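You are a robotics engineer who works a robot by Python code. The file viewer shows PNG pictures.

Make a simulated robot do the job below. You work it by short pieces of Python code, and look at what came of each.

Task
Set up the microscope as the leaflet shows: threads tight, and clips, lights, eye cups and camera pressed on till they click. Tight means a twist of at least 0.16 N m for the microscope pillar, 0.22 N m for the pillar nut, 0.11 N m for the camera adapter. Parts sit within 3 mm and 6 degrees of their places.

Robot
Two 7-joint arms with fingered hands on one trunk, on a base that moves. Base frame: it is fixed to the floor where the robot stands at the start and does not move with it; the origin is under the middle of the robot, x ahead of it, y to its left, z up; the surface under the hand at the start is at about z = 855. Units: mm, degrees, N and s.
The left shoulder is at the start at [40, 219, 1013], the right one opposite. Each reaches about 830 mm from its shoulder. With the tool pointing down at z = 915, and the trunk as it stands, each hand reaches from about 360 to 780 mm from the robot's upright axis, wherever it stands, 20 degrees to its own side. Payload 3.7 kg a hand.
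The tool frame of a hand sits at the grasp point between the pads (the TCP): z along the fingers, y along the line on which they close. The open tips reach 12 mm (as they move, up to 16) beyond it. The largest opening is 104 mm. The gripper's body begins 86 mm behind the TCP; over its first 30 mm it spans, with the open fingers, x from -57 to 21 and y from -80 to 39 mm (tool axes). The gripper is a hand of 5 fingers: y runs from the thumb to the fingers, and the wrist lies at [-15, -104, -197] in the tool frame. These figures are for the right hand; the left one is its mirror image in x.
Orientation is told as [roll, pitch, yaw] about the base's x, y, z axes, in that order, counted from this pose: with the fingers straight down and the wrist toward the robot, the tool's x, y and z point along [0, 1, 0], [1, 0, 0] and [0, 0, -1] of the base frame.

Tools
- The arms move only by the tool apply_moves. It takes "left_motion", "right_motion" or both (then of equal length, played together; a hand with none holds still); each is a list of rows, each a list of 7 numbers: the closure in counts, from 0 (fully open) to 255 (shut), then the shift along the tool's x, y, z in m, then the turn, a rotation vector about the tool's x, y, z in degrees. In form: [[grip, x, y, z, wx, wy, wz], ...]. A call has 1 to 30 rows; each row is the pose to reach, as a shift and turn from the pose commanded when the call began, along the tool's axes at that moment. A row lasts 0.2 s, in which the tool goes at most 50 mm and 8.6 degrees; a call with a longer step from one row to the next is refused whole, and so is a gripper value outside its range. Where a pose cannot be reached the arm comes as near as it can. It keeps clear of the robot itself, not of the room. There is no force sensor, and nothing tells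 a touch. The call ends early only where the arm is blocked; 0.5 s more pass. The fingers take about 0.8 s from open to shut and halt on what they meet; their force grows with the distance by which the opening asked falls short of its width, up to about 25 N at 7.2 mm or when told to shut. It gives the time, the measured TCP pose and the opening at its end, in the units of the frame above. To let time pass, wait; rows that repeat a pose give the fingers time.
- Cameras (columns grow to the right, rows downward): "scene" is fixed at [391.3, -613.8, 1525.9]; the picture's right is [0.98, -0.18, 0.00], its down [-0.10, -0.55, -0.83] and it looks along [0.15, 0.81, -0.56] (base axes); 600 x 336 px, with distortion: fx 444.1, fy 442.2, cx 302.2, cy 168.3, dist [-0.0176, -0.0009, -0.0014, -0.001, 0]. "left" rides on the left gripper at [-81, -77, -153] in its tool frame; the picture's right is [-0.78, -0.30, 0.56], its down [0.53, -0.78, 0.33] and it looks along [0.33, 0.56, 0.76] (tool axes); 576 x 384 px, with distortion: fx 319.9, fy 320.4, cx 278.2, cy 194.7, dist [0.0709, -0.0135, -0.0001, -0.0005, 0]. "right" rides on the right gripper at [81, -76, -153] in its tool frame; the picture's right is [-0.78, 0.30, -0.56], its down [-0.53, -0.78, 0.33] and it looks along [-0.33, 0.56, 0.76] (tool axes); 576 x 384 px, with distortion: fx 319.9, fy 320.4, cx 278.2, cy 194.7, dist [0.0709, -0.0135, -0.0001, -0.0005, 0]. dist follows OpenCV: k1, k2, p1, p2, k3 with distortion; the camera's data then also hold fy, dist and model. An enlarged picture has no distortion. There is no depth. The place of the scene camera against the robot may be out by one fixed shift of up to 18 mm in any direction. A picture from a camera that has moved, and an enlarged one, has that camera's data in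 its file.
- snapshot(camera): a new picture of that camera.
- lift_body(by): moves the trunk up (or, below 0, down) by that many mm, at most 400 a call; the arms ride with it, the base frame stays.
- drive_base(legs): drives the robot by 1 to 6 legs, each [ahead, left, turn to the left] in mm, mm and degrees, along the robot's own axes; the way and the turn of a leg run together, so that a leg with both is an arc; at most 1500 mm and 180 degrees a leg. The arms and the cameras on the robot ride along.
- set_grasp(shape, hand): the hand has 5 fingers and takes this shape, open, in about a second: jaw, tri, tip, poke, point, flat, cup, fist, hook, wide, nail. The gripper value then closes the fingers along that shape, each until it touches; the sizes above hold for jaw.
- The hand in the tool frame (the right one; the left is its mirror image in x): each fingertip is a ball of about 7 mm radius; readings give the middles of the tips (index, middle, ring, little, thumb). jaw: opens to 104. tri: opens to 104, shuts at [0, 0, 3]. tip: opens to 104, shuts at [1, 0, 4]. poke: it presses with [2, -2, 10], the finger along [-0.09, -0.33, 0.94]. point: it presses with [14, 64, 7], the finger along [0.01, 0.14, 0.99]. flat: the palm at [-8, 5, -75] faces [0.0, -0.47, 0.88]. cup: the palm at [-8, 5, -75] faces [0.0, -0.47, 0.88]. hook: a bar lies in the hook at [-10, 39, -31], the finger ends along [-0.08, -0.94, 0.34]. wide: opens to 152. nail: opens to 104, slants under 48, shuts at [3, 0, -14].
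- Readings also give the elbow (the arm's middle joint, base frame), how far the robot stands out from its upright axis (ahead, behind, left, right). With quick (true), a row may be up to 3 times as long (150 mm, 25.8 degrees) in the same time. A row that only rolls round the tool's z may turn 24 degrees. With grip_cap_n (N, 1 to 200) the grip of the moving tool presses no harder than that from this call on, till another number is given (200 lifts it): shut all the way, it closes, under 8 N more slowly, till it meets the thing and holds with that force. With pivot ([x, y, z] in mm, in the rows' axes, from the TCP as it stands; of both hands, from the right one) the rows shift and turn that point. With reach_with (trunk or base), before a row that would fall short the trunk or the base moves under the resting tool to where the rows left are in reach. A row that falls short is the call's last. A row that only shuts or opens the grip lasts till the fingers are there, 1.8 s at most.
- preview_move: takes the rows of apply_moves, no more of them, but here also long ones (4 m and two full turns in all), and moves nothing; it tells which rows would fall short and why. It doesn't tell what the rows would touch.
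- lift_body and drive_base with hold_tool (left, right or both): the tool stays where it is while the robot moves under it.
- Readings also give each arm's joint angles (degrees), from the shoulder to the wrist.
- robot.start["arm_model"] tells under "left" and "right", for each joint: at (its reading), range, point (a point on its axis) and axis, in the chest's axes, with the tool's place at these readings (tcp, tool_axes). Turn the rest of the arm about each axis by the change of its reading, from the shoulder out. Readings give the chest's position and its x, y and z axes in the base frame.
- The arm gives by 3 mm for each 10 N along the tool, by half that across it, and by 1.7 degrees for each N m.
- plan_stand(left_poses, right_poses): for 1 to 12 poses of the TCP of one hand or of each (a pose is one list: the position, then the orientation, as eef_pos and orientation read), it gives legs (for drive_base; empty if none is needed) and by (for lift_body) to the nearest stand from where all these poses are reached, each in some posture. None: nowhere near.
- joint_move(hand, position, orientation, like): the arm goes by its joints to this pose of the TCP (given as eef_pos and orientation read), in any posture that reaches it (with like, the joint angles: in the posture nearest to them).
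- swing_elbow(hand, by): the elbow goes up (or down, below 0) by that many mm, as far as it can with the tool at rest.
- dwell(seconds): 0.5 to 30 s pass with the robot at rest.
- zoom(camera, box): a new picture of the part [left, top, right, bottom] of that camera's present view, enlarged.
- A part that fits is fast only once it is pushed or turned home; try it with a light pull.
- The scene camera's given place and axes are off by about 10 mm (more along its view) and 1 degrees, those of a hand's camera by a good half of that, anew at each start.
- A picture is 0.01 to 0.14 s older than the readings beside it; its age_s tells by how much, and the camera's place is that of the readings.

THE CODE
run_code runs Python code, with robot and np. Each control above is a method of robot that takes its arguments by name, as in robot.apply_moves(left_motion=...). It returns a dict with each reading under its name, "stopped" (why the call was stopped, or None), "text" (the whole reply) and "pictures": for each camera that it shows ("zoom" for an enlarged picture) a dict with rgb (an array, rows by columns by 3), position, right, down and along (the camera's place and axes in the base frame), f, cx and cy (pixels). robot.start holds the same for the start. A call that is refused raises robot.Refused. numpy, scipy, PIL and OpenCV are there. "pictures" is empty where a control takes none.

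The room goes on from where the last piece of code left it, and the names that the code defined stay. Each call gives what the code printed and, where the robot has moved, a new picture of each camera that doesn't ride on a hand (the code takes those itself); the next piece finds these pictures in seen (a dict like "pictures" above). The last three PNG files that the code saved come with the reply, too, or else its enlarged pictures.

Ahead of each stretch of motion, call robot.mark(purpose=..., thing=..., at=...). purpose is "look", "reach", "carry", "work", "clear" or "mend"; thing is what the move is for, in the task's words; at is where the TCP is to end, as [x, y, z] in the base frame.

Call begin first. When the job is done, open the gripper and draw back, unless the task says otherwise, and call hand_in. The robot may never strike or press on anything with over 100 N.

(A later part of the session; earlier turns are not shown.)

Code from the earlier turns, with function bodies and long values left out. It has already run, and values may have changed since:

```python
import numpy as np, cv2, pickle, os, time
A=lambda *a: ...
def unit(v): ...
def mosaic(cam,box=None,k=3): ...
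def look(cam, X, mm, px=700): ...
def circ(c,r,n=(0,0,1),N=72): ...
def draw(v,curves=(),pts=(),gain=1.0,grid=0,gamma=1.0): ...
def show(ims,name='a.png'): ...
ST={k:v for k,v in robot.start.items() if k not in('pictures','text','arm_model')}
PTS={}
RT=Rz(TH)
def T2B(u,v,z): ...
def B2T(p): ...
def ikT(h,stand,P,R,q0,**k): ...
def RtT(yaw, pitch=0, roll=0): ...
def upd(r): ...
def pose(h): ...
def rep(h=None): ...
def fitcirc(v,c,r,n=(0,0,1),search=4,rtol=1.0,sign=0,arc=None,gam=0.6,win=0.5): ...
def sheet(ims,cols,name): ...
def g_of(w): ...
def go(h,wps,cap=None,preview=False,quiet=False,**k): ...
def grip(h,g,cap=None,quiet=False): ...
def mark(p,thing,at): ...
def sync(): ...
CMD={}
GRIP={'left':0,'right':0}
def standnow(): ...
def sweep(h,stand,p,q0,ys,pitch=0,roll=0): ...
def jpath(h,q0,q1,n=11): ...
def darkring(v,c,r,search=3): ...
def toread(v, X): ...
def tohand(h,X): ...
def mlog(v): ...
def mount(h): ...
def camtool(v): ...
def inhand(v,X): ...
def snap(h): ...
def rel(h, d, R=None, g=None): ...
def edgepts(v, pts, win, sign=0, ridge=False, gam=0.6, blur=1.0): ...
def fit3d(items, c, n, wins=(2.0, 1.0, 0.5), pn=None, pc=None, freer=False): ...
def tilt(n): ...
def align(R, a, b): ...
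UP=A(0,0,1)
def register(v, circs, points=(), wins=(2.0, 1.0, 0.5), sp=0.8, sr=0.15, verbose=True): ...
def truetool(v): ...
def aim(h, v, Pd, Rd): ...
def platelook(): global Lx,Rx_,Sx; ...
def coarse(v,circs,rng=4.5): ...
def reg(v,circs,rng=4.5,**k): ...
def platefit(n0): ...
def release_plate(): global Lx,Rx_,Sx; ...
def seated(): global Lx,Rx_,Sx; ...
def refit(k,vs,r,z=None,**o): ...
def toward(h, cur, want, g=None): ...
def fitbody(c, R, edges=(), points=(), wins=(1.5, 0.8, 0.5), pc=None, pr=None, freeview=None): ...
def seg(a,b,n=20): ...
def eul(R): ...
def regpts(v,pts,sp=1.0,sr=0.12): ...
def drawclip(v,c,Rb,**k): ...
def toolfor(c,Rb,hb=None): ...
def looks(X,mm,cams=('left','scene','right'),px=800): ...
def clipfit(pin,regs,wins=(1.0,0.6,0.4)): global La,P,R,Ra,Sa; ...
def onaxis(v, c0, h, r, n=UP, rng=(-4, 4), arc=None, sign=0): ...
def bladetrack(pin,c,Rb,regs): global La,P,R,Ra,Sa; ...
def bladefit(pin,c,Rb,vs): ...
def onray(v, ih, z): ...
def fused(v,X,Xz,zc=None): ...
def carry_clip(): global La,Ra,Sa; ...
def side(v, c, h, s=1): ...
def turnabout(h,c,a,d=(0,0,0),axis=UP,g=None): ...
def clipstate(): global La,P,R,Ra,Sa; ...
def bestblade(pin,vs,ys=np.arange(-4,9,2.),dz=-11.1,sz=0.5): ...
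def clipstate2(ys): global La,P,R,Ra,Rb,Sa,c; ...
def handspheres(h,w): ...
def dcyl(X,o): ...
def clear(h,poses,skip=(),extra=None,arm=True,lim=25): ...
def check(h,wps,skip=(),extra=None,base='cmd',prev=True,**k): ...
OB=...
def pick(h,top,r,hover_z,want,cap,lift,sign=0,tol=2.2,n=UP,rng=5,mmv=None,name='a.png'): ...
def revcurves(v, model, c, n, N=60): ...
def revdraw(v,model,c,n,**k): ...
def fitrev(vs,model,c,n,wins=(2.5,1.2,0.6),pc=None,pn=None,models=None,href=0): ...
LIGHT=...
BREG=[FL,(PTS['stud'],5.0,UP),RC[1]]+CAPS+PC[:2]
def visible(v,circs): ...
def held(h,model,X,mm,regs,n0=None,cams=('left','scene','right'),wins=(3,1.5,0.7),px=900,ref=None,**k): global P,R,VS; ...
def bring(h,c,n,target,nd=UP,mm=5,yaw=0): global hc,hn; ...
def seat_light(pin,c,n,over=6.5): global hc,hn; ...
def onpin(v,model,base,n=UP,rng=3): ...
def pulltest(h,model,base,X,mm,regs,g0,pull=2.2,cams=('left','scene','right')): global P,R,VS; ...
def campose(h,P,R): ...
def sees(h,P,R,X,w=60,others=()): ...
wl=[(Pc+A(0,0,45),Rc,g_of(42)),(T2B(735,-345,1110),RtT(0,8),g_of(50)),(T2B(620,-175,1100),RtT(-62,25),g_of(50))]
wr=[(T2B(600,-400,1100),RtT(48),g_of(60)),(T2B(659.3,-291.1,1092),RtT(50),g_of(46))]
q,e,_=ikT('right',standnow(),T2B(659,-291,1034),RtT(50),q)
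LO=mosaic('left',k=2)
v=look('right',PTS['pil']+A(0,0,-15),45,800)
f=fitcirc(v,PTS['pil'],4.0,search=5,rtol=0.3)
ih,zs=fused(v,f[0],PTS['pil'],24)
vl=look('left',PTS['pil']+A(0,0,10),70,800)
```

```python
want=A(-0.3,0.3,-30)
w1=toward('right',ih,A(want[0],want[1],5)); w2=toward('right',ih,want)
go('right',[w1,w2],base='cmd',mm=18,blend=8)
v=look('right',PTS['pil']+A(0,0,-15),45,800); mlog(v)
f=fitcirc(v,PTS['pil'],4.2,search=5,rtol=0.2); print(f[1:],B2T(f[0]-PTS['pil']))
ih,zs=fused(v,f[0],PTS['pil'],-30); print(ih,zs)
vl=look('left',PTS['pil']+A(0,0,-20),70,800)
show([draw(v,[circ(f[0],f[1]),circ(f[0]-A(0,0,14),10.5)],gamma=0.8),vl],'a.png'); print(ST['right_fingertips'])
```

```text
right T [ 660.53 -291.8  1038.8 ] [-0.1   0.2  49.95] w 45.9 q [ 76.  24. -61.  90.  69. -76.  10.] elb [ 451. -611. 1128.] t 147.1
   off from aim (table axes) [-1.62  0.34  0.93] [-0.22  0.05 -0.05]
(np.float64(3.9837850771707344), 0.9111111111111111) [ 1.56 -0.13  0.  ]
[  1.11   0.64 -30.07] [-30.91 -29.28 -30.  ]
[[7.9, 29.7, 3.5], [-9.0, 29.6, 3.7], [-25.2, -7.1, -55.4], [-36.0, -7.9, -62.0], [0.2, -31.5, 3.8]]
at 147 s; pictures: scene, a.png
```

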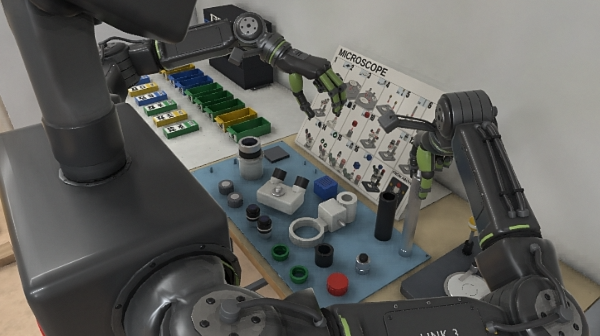

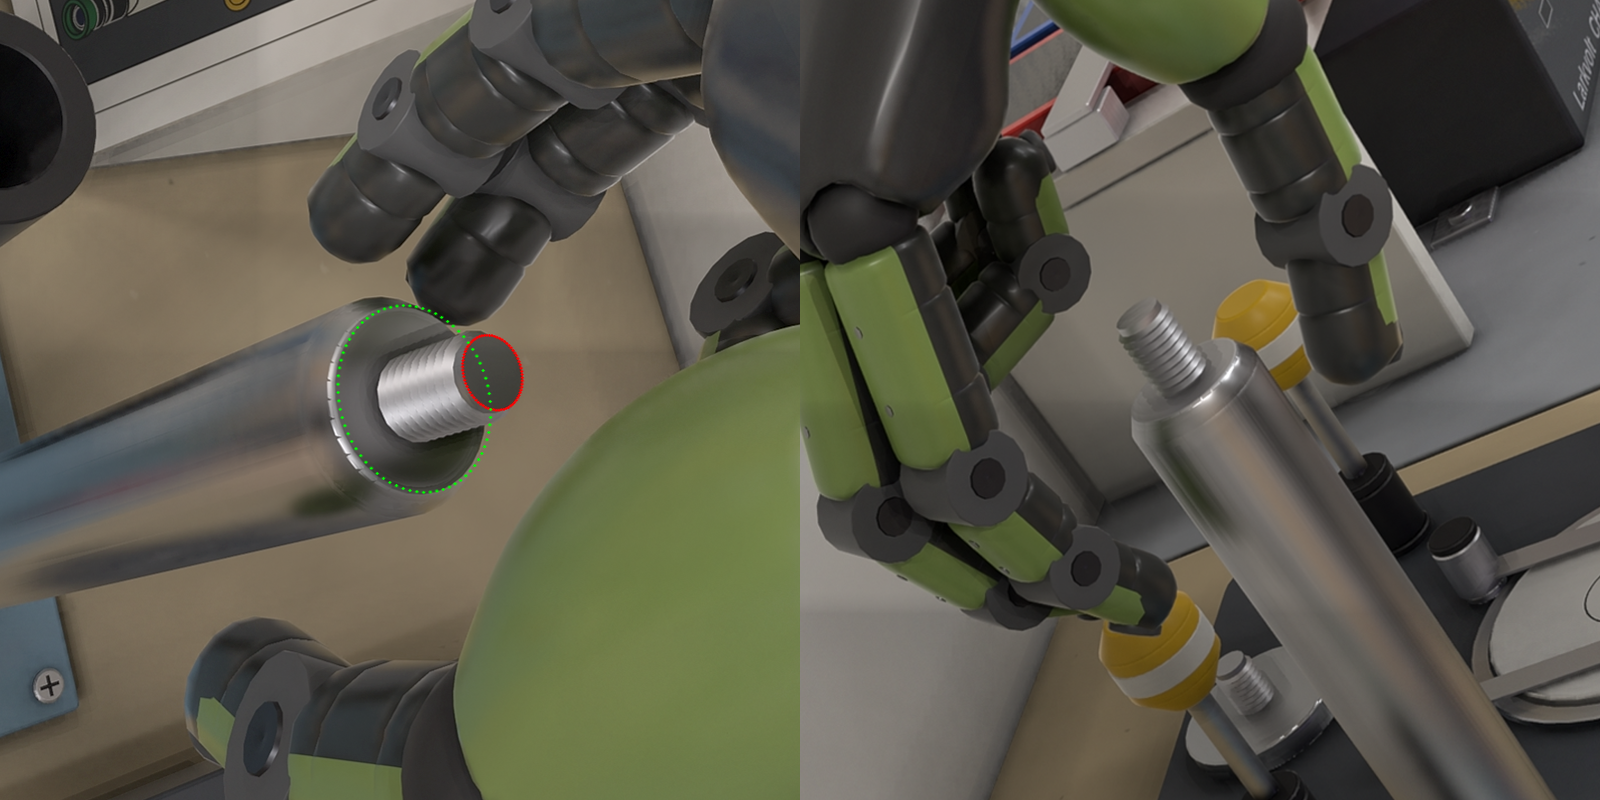

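```python
PIL=[('c',0.5,12.5,'near'),('l',3,60,12.5),('l',60,120,12.5),('l',120,175,12.5),('c',200,10.7,'all'),('l',203,211,5),('c',214,4.2,'all')]
grip('right',255,cap=18)
mark('carry','microscope pillar',T2B(781.7,-441.9,1079))
go('right',[rel('right',(0,0,25)),rel('right',(0,0,62))],base='cmd',mm=14,blend=0)
P,R=pose('right'); hc=A(0,0.3,184); hn=A(0,0,-1.)
X=P+R@A(0,0,80)
VS=looks(X,135,('right','scene','left'),1200)
c,n,q=fitrev(VS,PIL,P+R@hc,R@hn,(4,2,1)); print(B2T(c),tilt(n),q,R.T@(c-P),R.T@(c+n*184-P)); print(ST['right_fingertips'])
sheet([cv2.resize(revdraw(v,PIL,c,n,gamma=0.8),(800,800),interpolation=cv2.INTER_AREA) for v in VS],3,'a.png')
```

```text
right T [ 660.66 -291.53 1039.  ] [-0.1   0.1  49.95] w 17.7 q [ 76.  24. -61.  90.  69. -76.  10.] elb [ 451. -611. 1128.] t 148.8
   tips [[9.3, 16.1, 4.1], [-9.4, 10.6, 4.3], [-25.2, -7.1, -55.4], [-36.8, -8.3, -61.8], [0.4, -19.9, 3.3]]
right T [ 661.13 -292.41 1101.1 ] [-0.1   0.2  49.95] w 14.0 q [ 82.  22. -59.  88.  74. -81.  10.] elb [ 460. -604. 1166.] t 150.5
   off from aim (table axes) [-1.02 -0.26  1.23] [-0.22  0.05 -0.05]
[ 656.22 -292.2   915.8 ] [0.87 0.62] [[257, 350], [33, 309], [257, 361]] [  4.22  -2.35 185.3 ] [3.03 0.32 1.32]
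[[9.3, 16.1, 4.1], [-9.3, 10.1, 3.5], [-25.0, -4.4, -65.8], [-37.0, -6.6, -70.5], [0.1, -16.8, 2.5]]
at 151 s; pictures: scene
```

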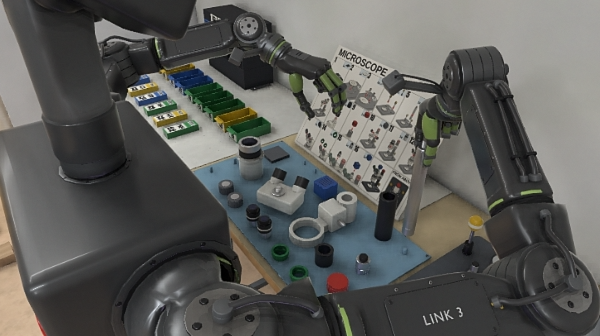

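View a.png

```text
The path a.png is not an absolute path, it should start with `/`. Maybe you meant /a.png?
```

```python
print(os.getcwd())
show([cv2.resize(revdraw(v,PIL,c,n,gamma=0.8),(660,660),interpolation=cv2.INTER_AREA) for v in VS],'b.png')
vt=look('right',P,45,800); show(revdraw(vt,PIL,c,n,gamma=0.8),'c.png')
```

```text
/workdir/runs/start0
at 151 s; pictures: b.png, c.png
```

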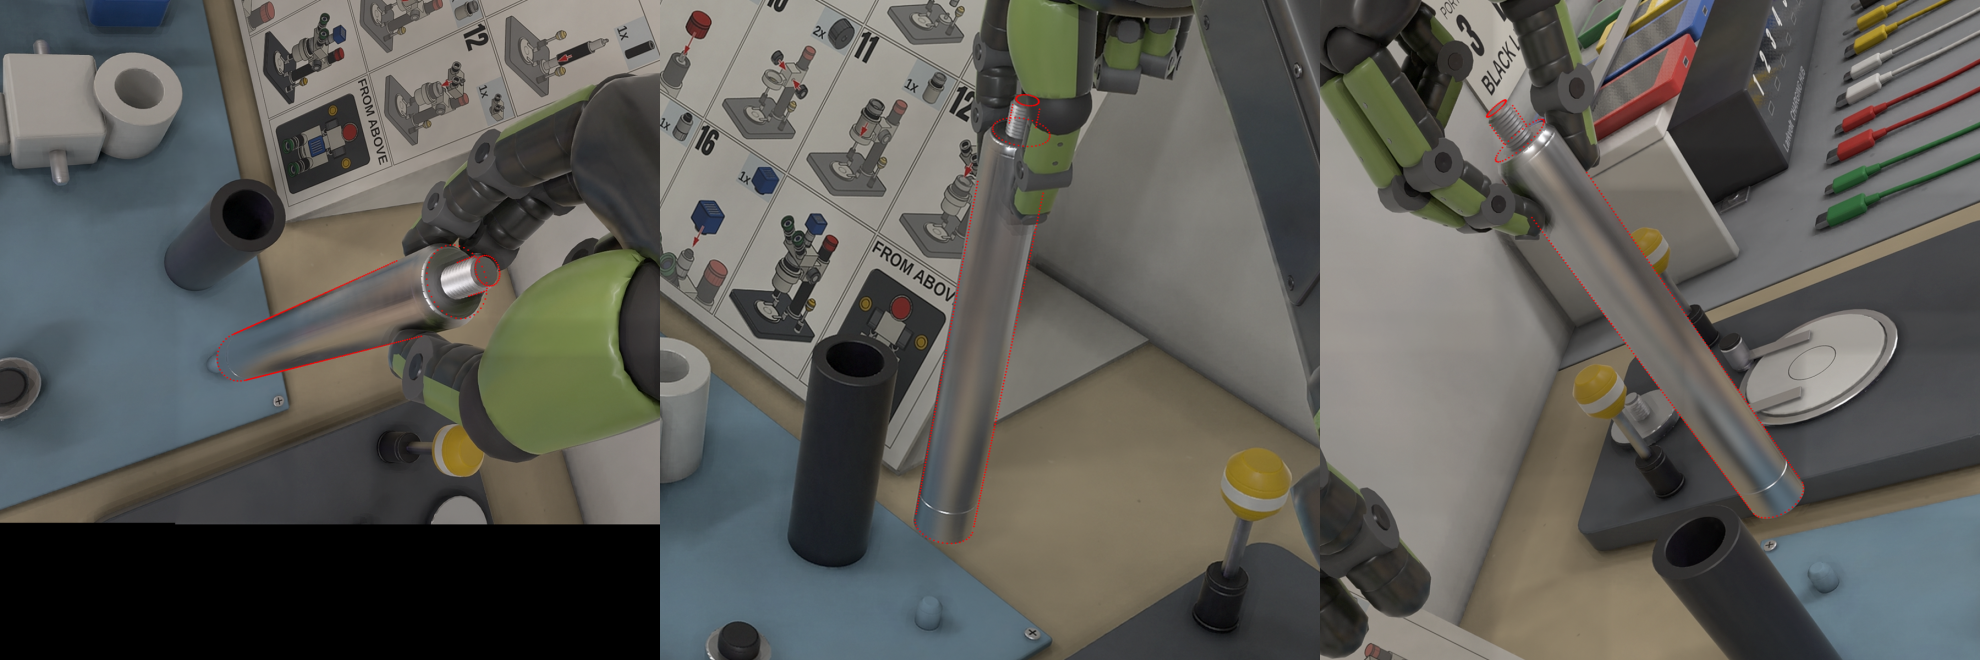

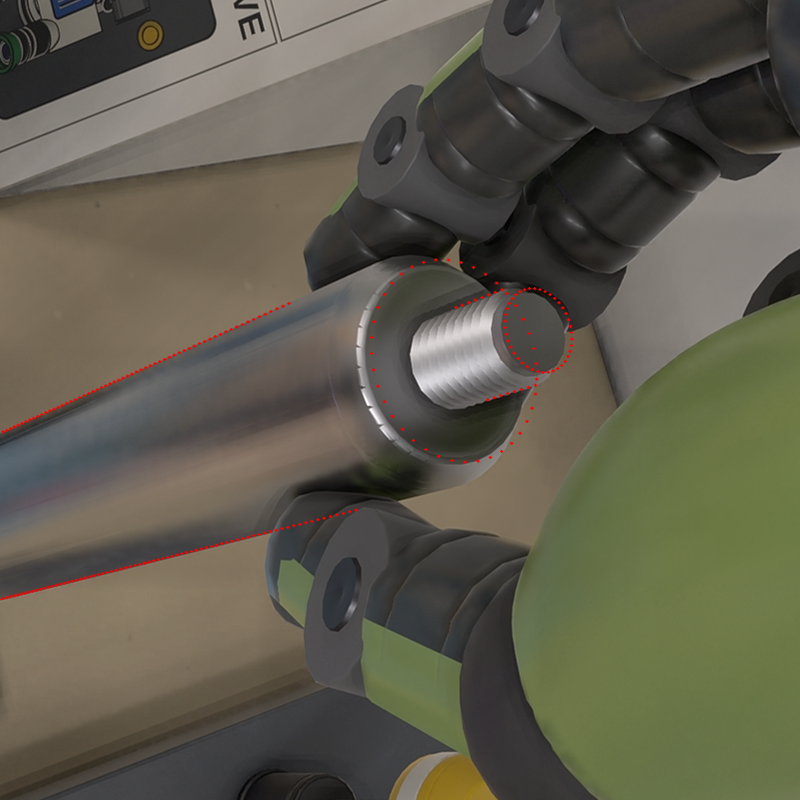

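```python
hc,hn=R.T@(c-P),R.T@n
Rd=RtT(55); off=Rd@hc
tgt=PTS['stud']+A(0,0,9)-off+(CMD['right'][0]-P)
wr=[(T2B(674,-385,1100),RtT(52)),(T2B(728,-442,1100),Rd),(A(tgt[0],tgt[1],1098),Rd),(tgt,Rd)]
ex=np.array([[*(hc+hn*s),12.5] for s in np.arange(12.5,180,20)])
OB.pop('pil'); OB.pop('pilS')
check('right',wr,extra=ex,blend=30)
print(B2T(tgt))
```

```text
clearance right 18 rows: [('stud', (8.1, 17, 'held')), ('clipL', (22.6, 10, 'held')), ('flange', (23.1, 17, 'held'))]
  8 every row is in reach
[ 787.52 -442.14 1088.39]
at 151 s; pictures: scene
```

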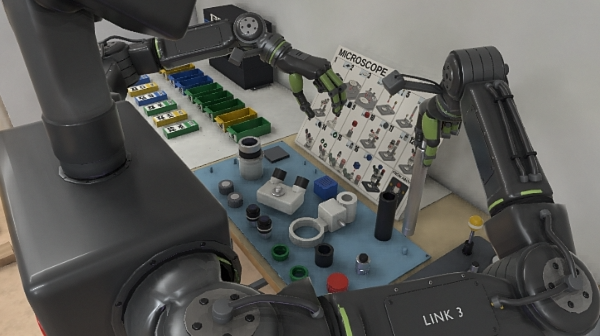

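```python
go('right',wr,base='cmd',mm=24,blend=30); print(ST['right_fingertips'])
X=PTS['stud']+A(0,0,90)
VS=looks(X,140,('right','left','scene'),1400)
show([cv2.resize(v.img,(660,660),interpolation=cv2.INTER_AREA) for v in VS],'a.png')
```

```text
right T [ 785.5  -442.91 1088.6 ] [ 0.    0.2  54.95] w 14.0 q [ 87.  20. -53.  43.  82. -82. -37.] elb [ 464. -595. 1193.] t 154.0
   off from aim (table axes) [-2.03 -0.77  0.21] [-0.16  0.11 -0.05]
[[10.5, 16.4, 3.8], [-9.9, 9.2, 2.6], [-25.1, -3.7, -65.6], [-37.0, -6.6, -70.5], [-1.1, -15.9, 1.7]]
at 154 s; pictures: scene, a.png
```

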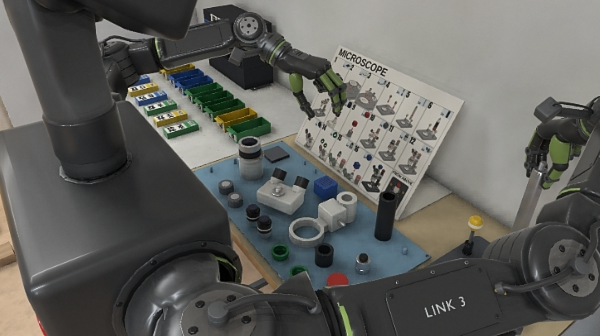

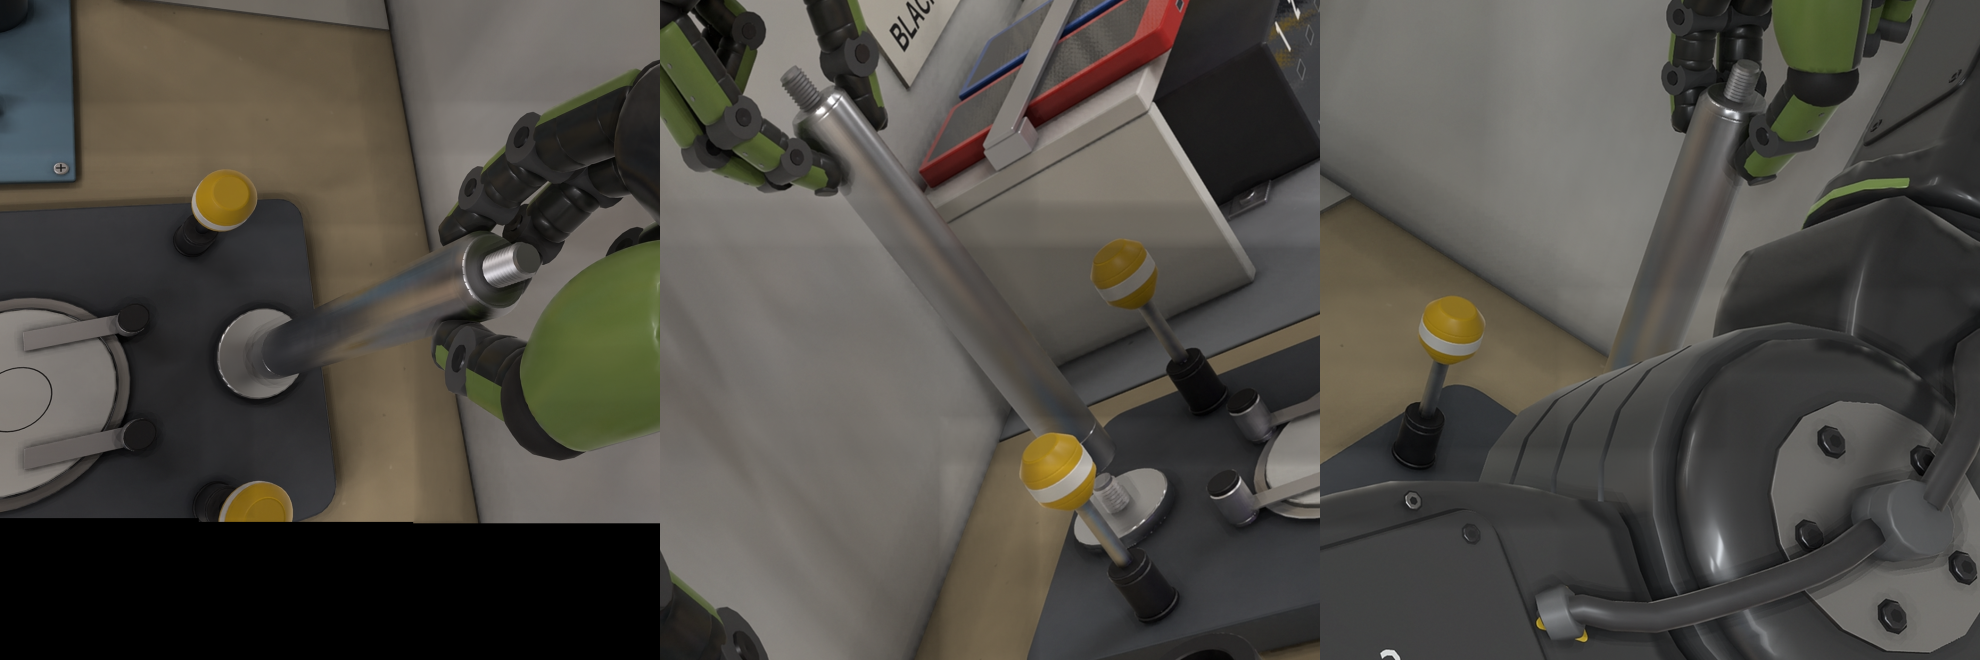

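```python
for k in('lpL','lpR'):
    s1=look('scene',PTS[k]+A(0,0,30),75,900) if k=='lpL' else None
a=fitrev([look('scene',PTS['lpL']+A(0,0,30),75,900)],LIGHT,PTS['lpL']+A(0,0,-18),UP,(2,1,.6),pc=(0.3,0.3,0.3),pn=2); print(B2T(a[0]),tilt(a[1]),a[2])
LREG=[(PTS[k]+A(0,0,-18+h),r,UP,o) for k in('lpL','lpR') for h,r,o in[(89.8,8.1,{}),(72.7,13,{'arc':(0.1,1)}),(80.2,13,{'arc':(0.1,1)})]]
BR2=BREG+LREG
for h in('left','right'):
    v=look(h,T2B(735,-442,900),120,1600); reg(v,visible(v,BR2)); globals()['v'+h[0]]=v
show([cv2.resize(draw(v,[np.vstack([circ(c_[0],c_[1],N=30) for c_ in BR2])],gamma=0.7),(1000,1000),interpolation=cv2.INTER_AREA) for v in(vr,vl)],'a.png')
P,R=truetool(VS[0])
c,n,q=fitrev(VS,PIL,P+R@hc+RT@A(-4,0,0),R@hn,(6,3,1.5,0.8)); print('foot',B2T(c-PTS['stud']),tilt(n),q,R.T@(c-P),R.T@(c+n*184-P),'give',B2T(P-CMD['right'][0]))
show([cv2.resize(revdraw(v,PIL,c,n,gamma=0.8),(1000,1000),interpolation=cv2.INTER_AREA) for v in VS[:2]],'b.png')
```

```text
[ 752.18 -373.59  873.13] [0.25 0.43] [[179, 258]]
 reg left [ 0.28 -0.74  1.86  0.01  0.06  0.02] [15, 14, 57, 21, 3, 70, 90, 24, 7, 7, 60, 1, 37] []
 reg right [-0.56  1.04 -1.44  0.03  0.03  0.25] [15, 22, 28, 39, 32, 90, 90, 50, 16, 35, 40, 1, 21] []
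foot [-0.91 -3.17  8.64] [0.68 1.48] [[77, 230], [271, 350], [195, 285]] [  2.76  -3.65 185.22] [4.16 1.23 1.29] give [-1.85 -1.6   0.79]
at 154 s; pictures: a.png, b.png
```

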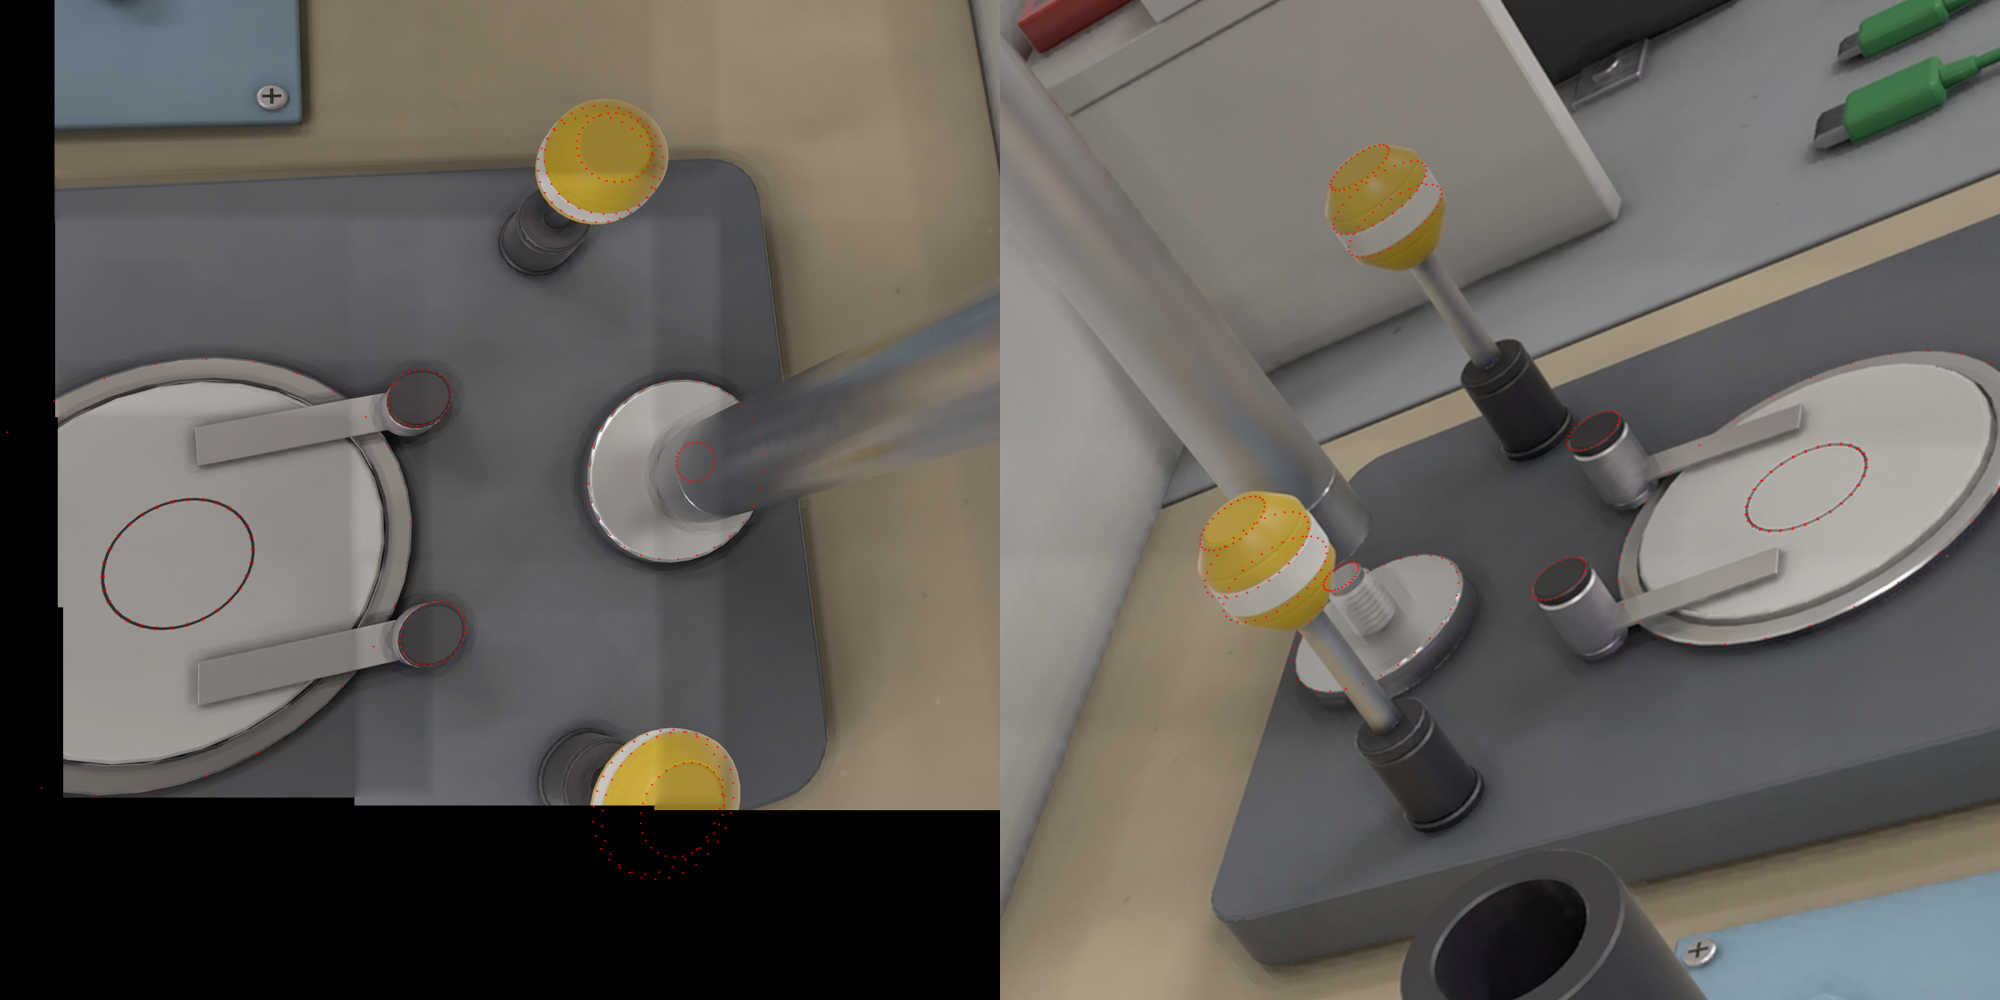

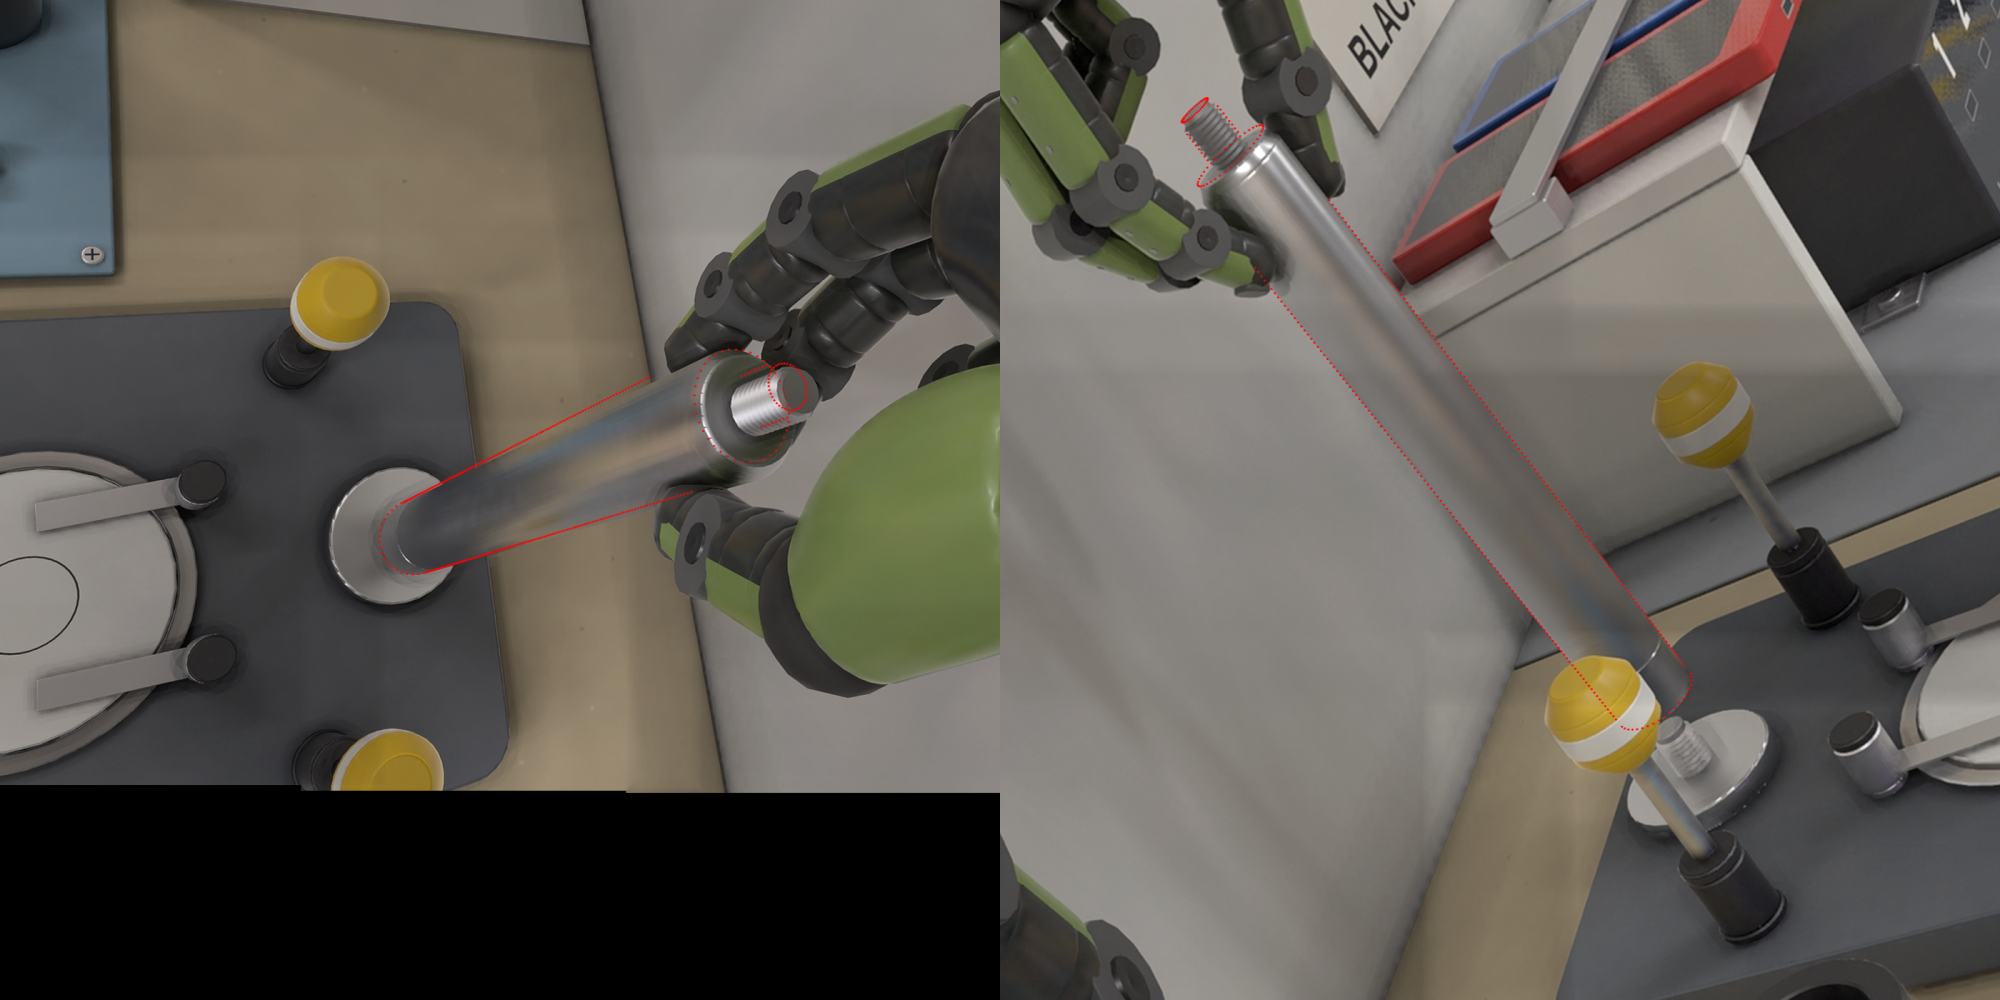

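```python
PILF=[('c',0.7,12.3,'near'),('l',3,12,12.5),('l',16,70,12.5)]
def pilfoot(c,n,regs=BREG,show_=True,wins=(2,1,0.6)):
    vs=looks(PTS['stud']+A(0,0,25),55,('right','left'),900)
    c,n,q=fitrev(vs,PILF,c,n,wins,pn=0.3); print('foot',B2T(c-PTS['stud']),tilt(n),q)
    if show_: show([draw(v,[np.vstack([c+p@F.T for p,_,_,_ in cs]),circ(PTS['stud'],5,N=20),circ(BREG[0][0],BREG[0][1],N=40)],gamma=0.7) for v in vs for cs,F in [revcurves(v,PILF,c,n,30)]],'a.png')
    return c,n
c,n=pilfoot(c,n)
```

```text
foot [-0.67 -3.49  7.79] [0.76 1.22] [[86, 112], [91, 99]]
at 154 s; pictures: a.png
```

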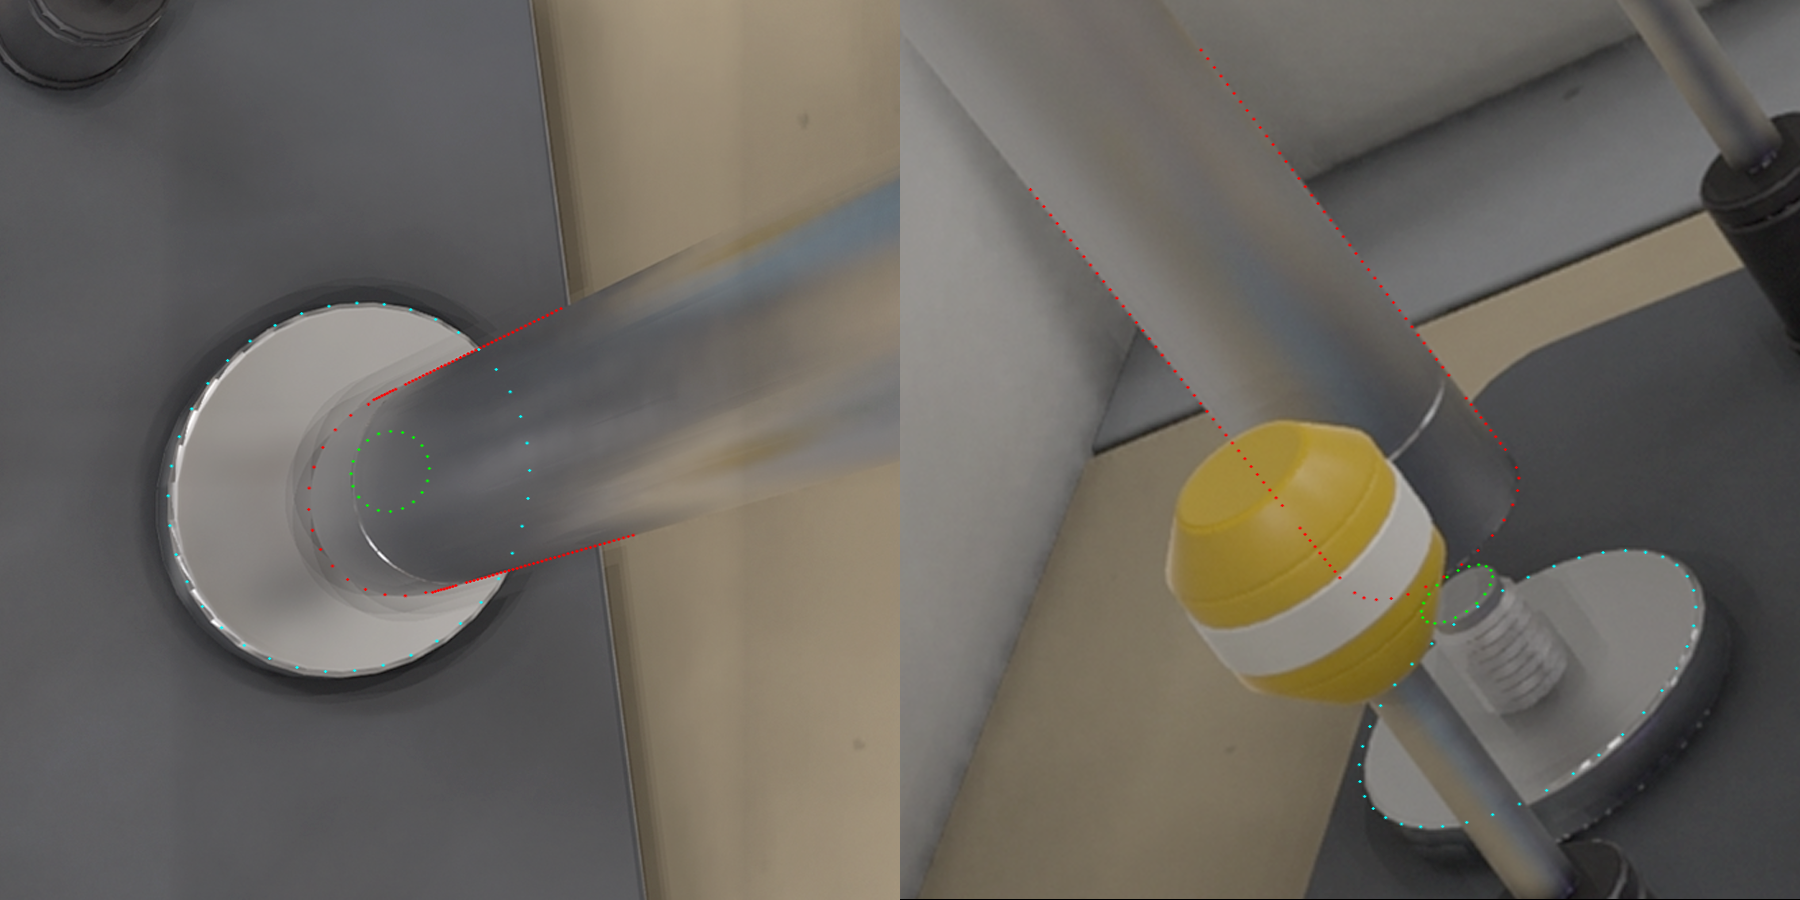

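```python
bring('right',c,n,PTS['stud']+A(0,0,2.5),mm=3)
def pilmeas(c0,n0=UP):
    global P,R,vr
    vr=look('right',T2B(735,-442,900),120,1600); mlog(vr); reg(vr,visible(vr,BREG[:1]+BREG[2:]+LREG[:3])); P,R=truetool(vr)
    vl=look('left',PTS['stud']+A(0,0,90),140,1400); vs=look('scene',PTS['stud']+A(0,0,90),140,1400)
    c,n,q=fitrev([vl,vs],PIL,c0,n0,(3,1.5,0.8)); print('far views',B2T(c-PTS['stud']),tilt(n),q)
    c,n=pilfoot(c,n); print('in hand',R.T@(c-P),R.T@(c+n*184-P),'give',B2T(P-CMD['right'][0]),ST['right_fingertips'])
    return c,n
c,n=pilmeas(PTS['stud']+A(0,0,2.5))
```

```text
reg right [ 0.44 -1.03 -0.35  0.09 -0.1   0.25] [10, 24, 39, 36, 90, 90, 51, 24, 21] []
far views [ 0.28 -0.4   2.45] [-0.18  0.68] [[280, 363], [85, 138]]
foot [-0.53  0.71  2.22] [-0.07  0.67] [[15, 37], [80, 90]]
in hand [  3.24  -4.61 185.82] [4.7  1.6  1.93] give [-1.9  -0.5   0.29] [[9.6, 15.4, 4.7], [-9.0, 7.6, 3.4], [-25.1, -3.7, -65.6], [-37.0, -6.6, -70.5], [0.9, -17.4, 3.4]]
at 155 s; pictures: scene, a.png
```

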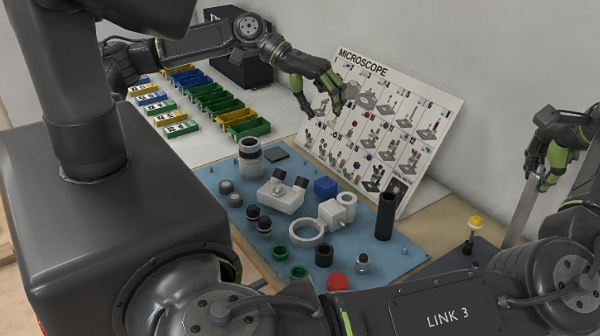

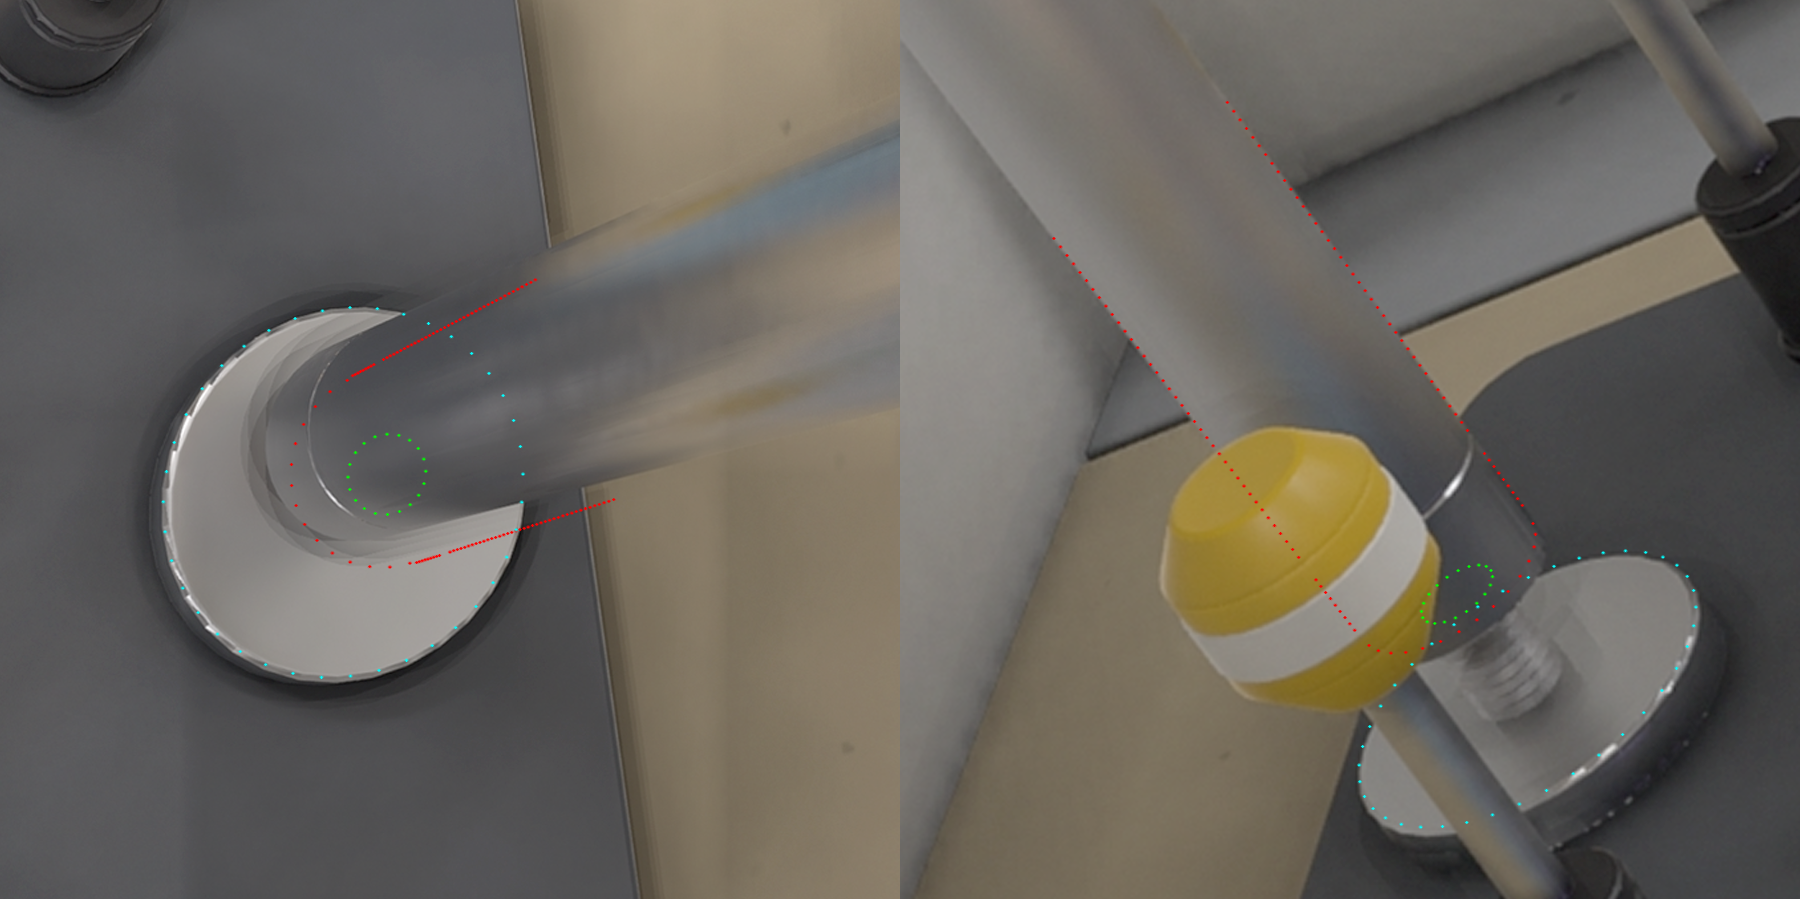

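```python
src='''
def revscore(vs,model,c,n,offs):
    tot=np.zeros(len(offs))
    for v in vs:
        g=cv2.GaussianBlur(((v.img/255.)**0.6).astype('f4'),(0,0),1.6); gx=cv2.Sobel(g,cv2.CV_32F,1,0); gy=cv2.Sobel(g,cv2.CV_32F,0,1)
        cs,F=revcurves(v,model,A(c),unit(n),40)
        p=np.vstack([x[0] for x in cs])@F.T+c; tg=np.vstack([x[3] for x in cs])@F.T; d=np.vstack([x[1] for x in cs])@F.T; sg=np.concatenate([[x[2]]*len(x[0]) for x in cs])
        u=v.proj(p); t=v.proj(p+0.1*tg)-u; nn=np.c_[t[:,1],-t[:,0]]; nn/=np.linalg.norm(nn,axis=1,keepdims=True)+1e-9; nn*=np.sign(((v.proj(p+0.1*d)-u)*nn).sum(1))[:,None]
        for i in range(0,len(offs),8000):
            U=v.proj(p[None]+offs[i:i+8000,None]).astype('f4')
            D=cv2.remap(gx,U[...,0],U[...,1],1)*nn[:,0,None]+cv2.remap(gy,U[...,0],U[...,1],1)*nn[:,1,None]
            m=np.where(sg!=0,np.maximum(0,sg*D.mean(-1)),np.linalg.norm(D,axis=-1)/1.73); tot[i:i+8000]+=np.sqrt(m).mean(1)
    return tot
def revsearch(vs,model,c,n,rng=(6,6,3),step=0.5):
    offs=np.array(np.meshgrid(*[np.arange(-r,r+.01,step) for r in rng])).reshape(3,-1).T@RT.T
    return A(c)+offs[revscore(vs,model,c,n,offs).argmax()]
'''
open('lib13.py','w').write(src); exec(src)
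def pilmeas(c0,n0=UP,rng=(7,7,2)):
    global P,R,vr,vl
    vr=look('right',T2B(735,-442,900),120,1600); mlog(vr); reg(vr,visible(vr,BREG[:1]+BREG[2:]+LREG[:3])); P,R=truetool(vr)
    vl=look('left',T2B(735,-442,900),120,1600); reg(vl,BREG[:1]+BREG[2:]+LREG)
    vs=looks(PTS['stud']+A(0,0,25),55,('right','left'),900)
    c=revsearch(vs,PILF,c0,n0,rng); print('search',B2T(c-PTS['stud']))
    far=[look('left',PTS['stud']+A(0,0,90),140,1400),look('scene',PTS['stud']+A(0,0,90),140,1400)]
    top=P+R@A(4,1,1.5); n=unit(top-c)
    c,n,q=fitrev(vs+far,None,c,n,(2,1,0.7),models=[PILF,PILF,PIL[2:],PIL[2:]]); print('foot',B2T(c-PTS['stud']),tilt(n),q)
    show([draw(v,[np.vstack([c+p@F.T for p,_,_,_ in cs]),circ(PTS['stud'],5,N=20),circ(BREG[0][0],BREG[0][1],N=40)],gamma=0.7) for v in vs for cs,F in [revcurves(v,PILF,c,n,30)]],'a.png')
    print('in hand',R.T@(c-P),R.T@(c+n*184-P),'give',B2T(P-CMD['right'][0]),ST['right_fingertips'])
    return c,n
c,n=pilmeas(PTS['stud']+A(0,0,2.5))
```

```text
reg right [ 0.42 -1.02 -0.46  0.08 -0.08  0.26] [10, 25, 38, 33, 90, 90, 49, 21, 19] []
 reg left [ 0.14 -0.99  1.93  0.    0.09  0.01] [14, 57, 17, 3, 71, 90, 26, 6, 7, 65, 4, 38] []
search [-3.5  4.   3. ]
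foot [-4.    4.62  3.27] [ 0.72 -0.74] [[87, 114], [87, 101], [212, 249], [189, 269]]
in hand [  8.33  -3.36 184.9 ] [5.12 0.65 0.97] give [-1.94 -0.55  0.38] [[9.6, 15.4, 4.7], [-9.0, 7.6, 3.4], [-25.1, -3.7, -65.6], [-37.0, -6.6, -70.5], [0.9, -17.4, 3.4]]
at 155 s; pictures: a.png
```

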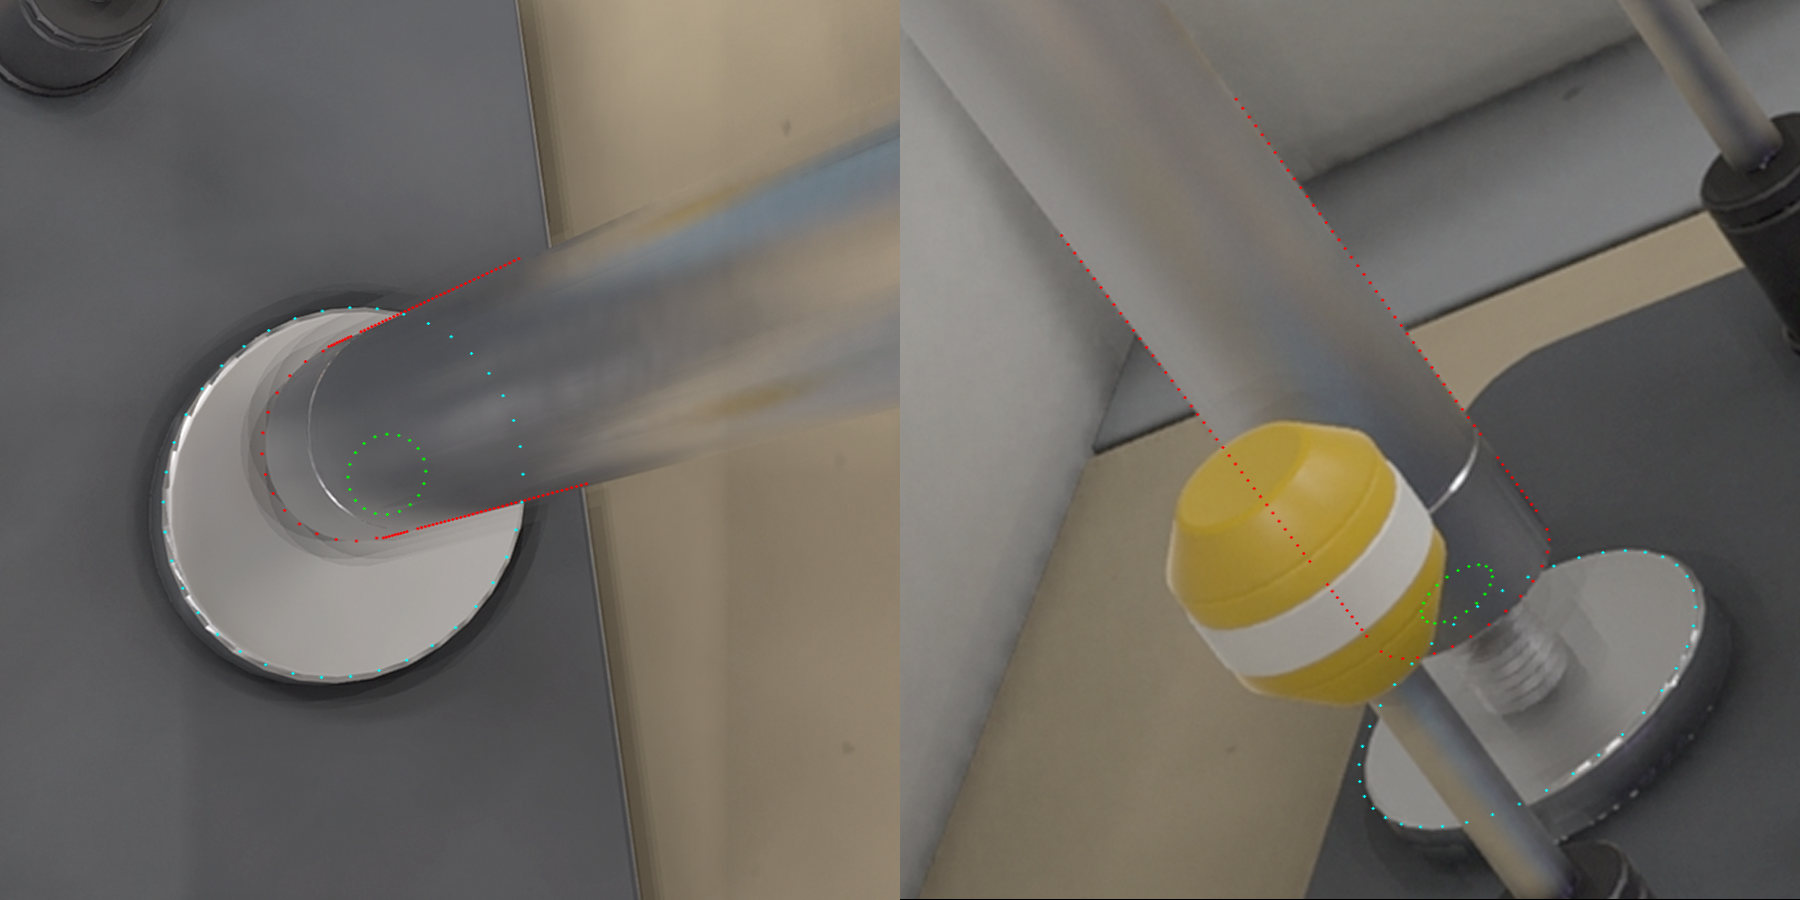

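```python
go('right',[rel('right',RT@A(3.6,-4.1,-1.5))],base='cmd',mm=2.2,quiet=True)
c,n=pilmeas(PTS['stud']+A(0,0,1.8))
```

```text
reg right [ 0.13 -0.86 -0.09  0.02 -0.07  0.24] [16, 25, 44, 35, 90, 90, 56, 23, 21] []
 reg left [ 0.09 -0.76  1.85  0.    0.09 -0.02] [15, 57, 15, 3, 78, 90, 29, 7, 9, 65, 7, 36] []
search [ 0.  -1.  -0.2]
foot [-0.91 -0.94  0.72] [ 0.87 -0.03] [[86, 113], [84, 102], [208, 275], [180, 264]]
in hand [  6.99  -4.93 185.52] [4.85 1.16 1.63] give [-2.47 -0.02 -0.01] [[9.6, 15.4, 4.7], [-8.8, 10.1, 3.4], [-25.1, -3.7, -65.6], [-37.0, -6.6, -70.5], [0.1, -15.5, 2.2]]
at 156 s; pictures: scene, a.png
```

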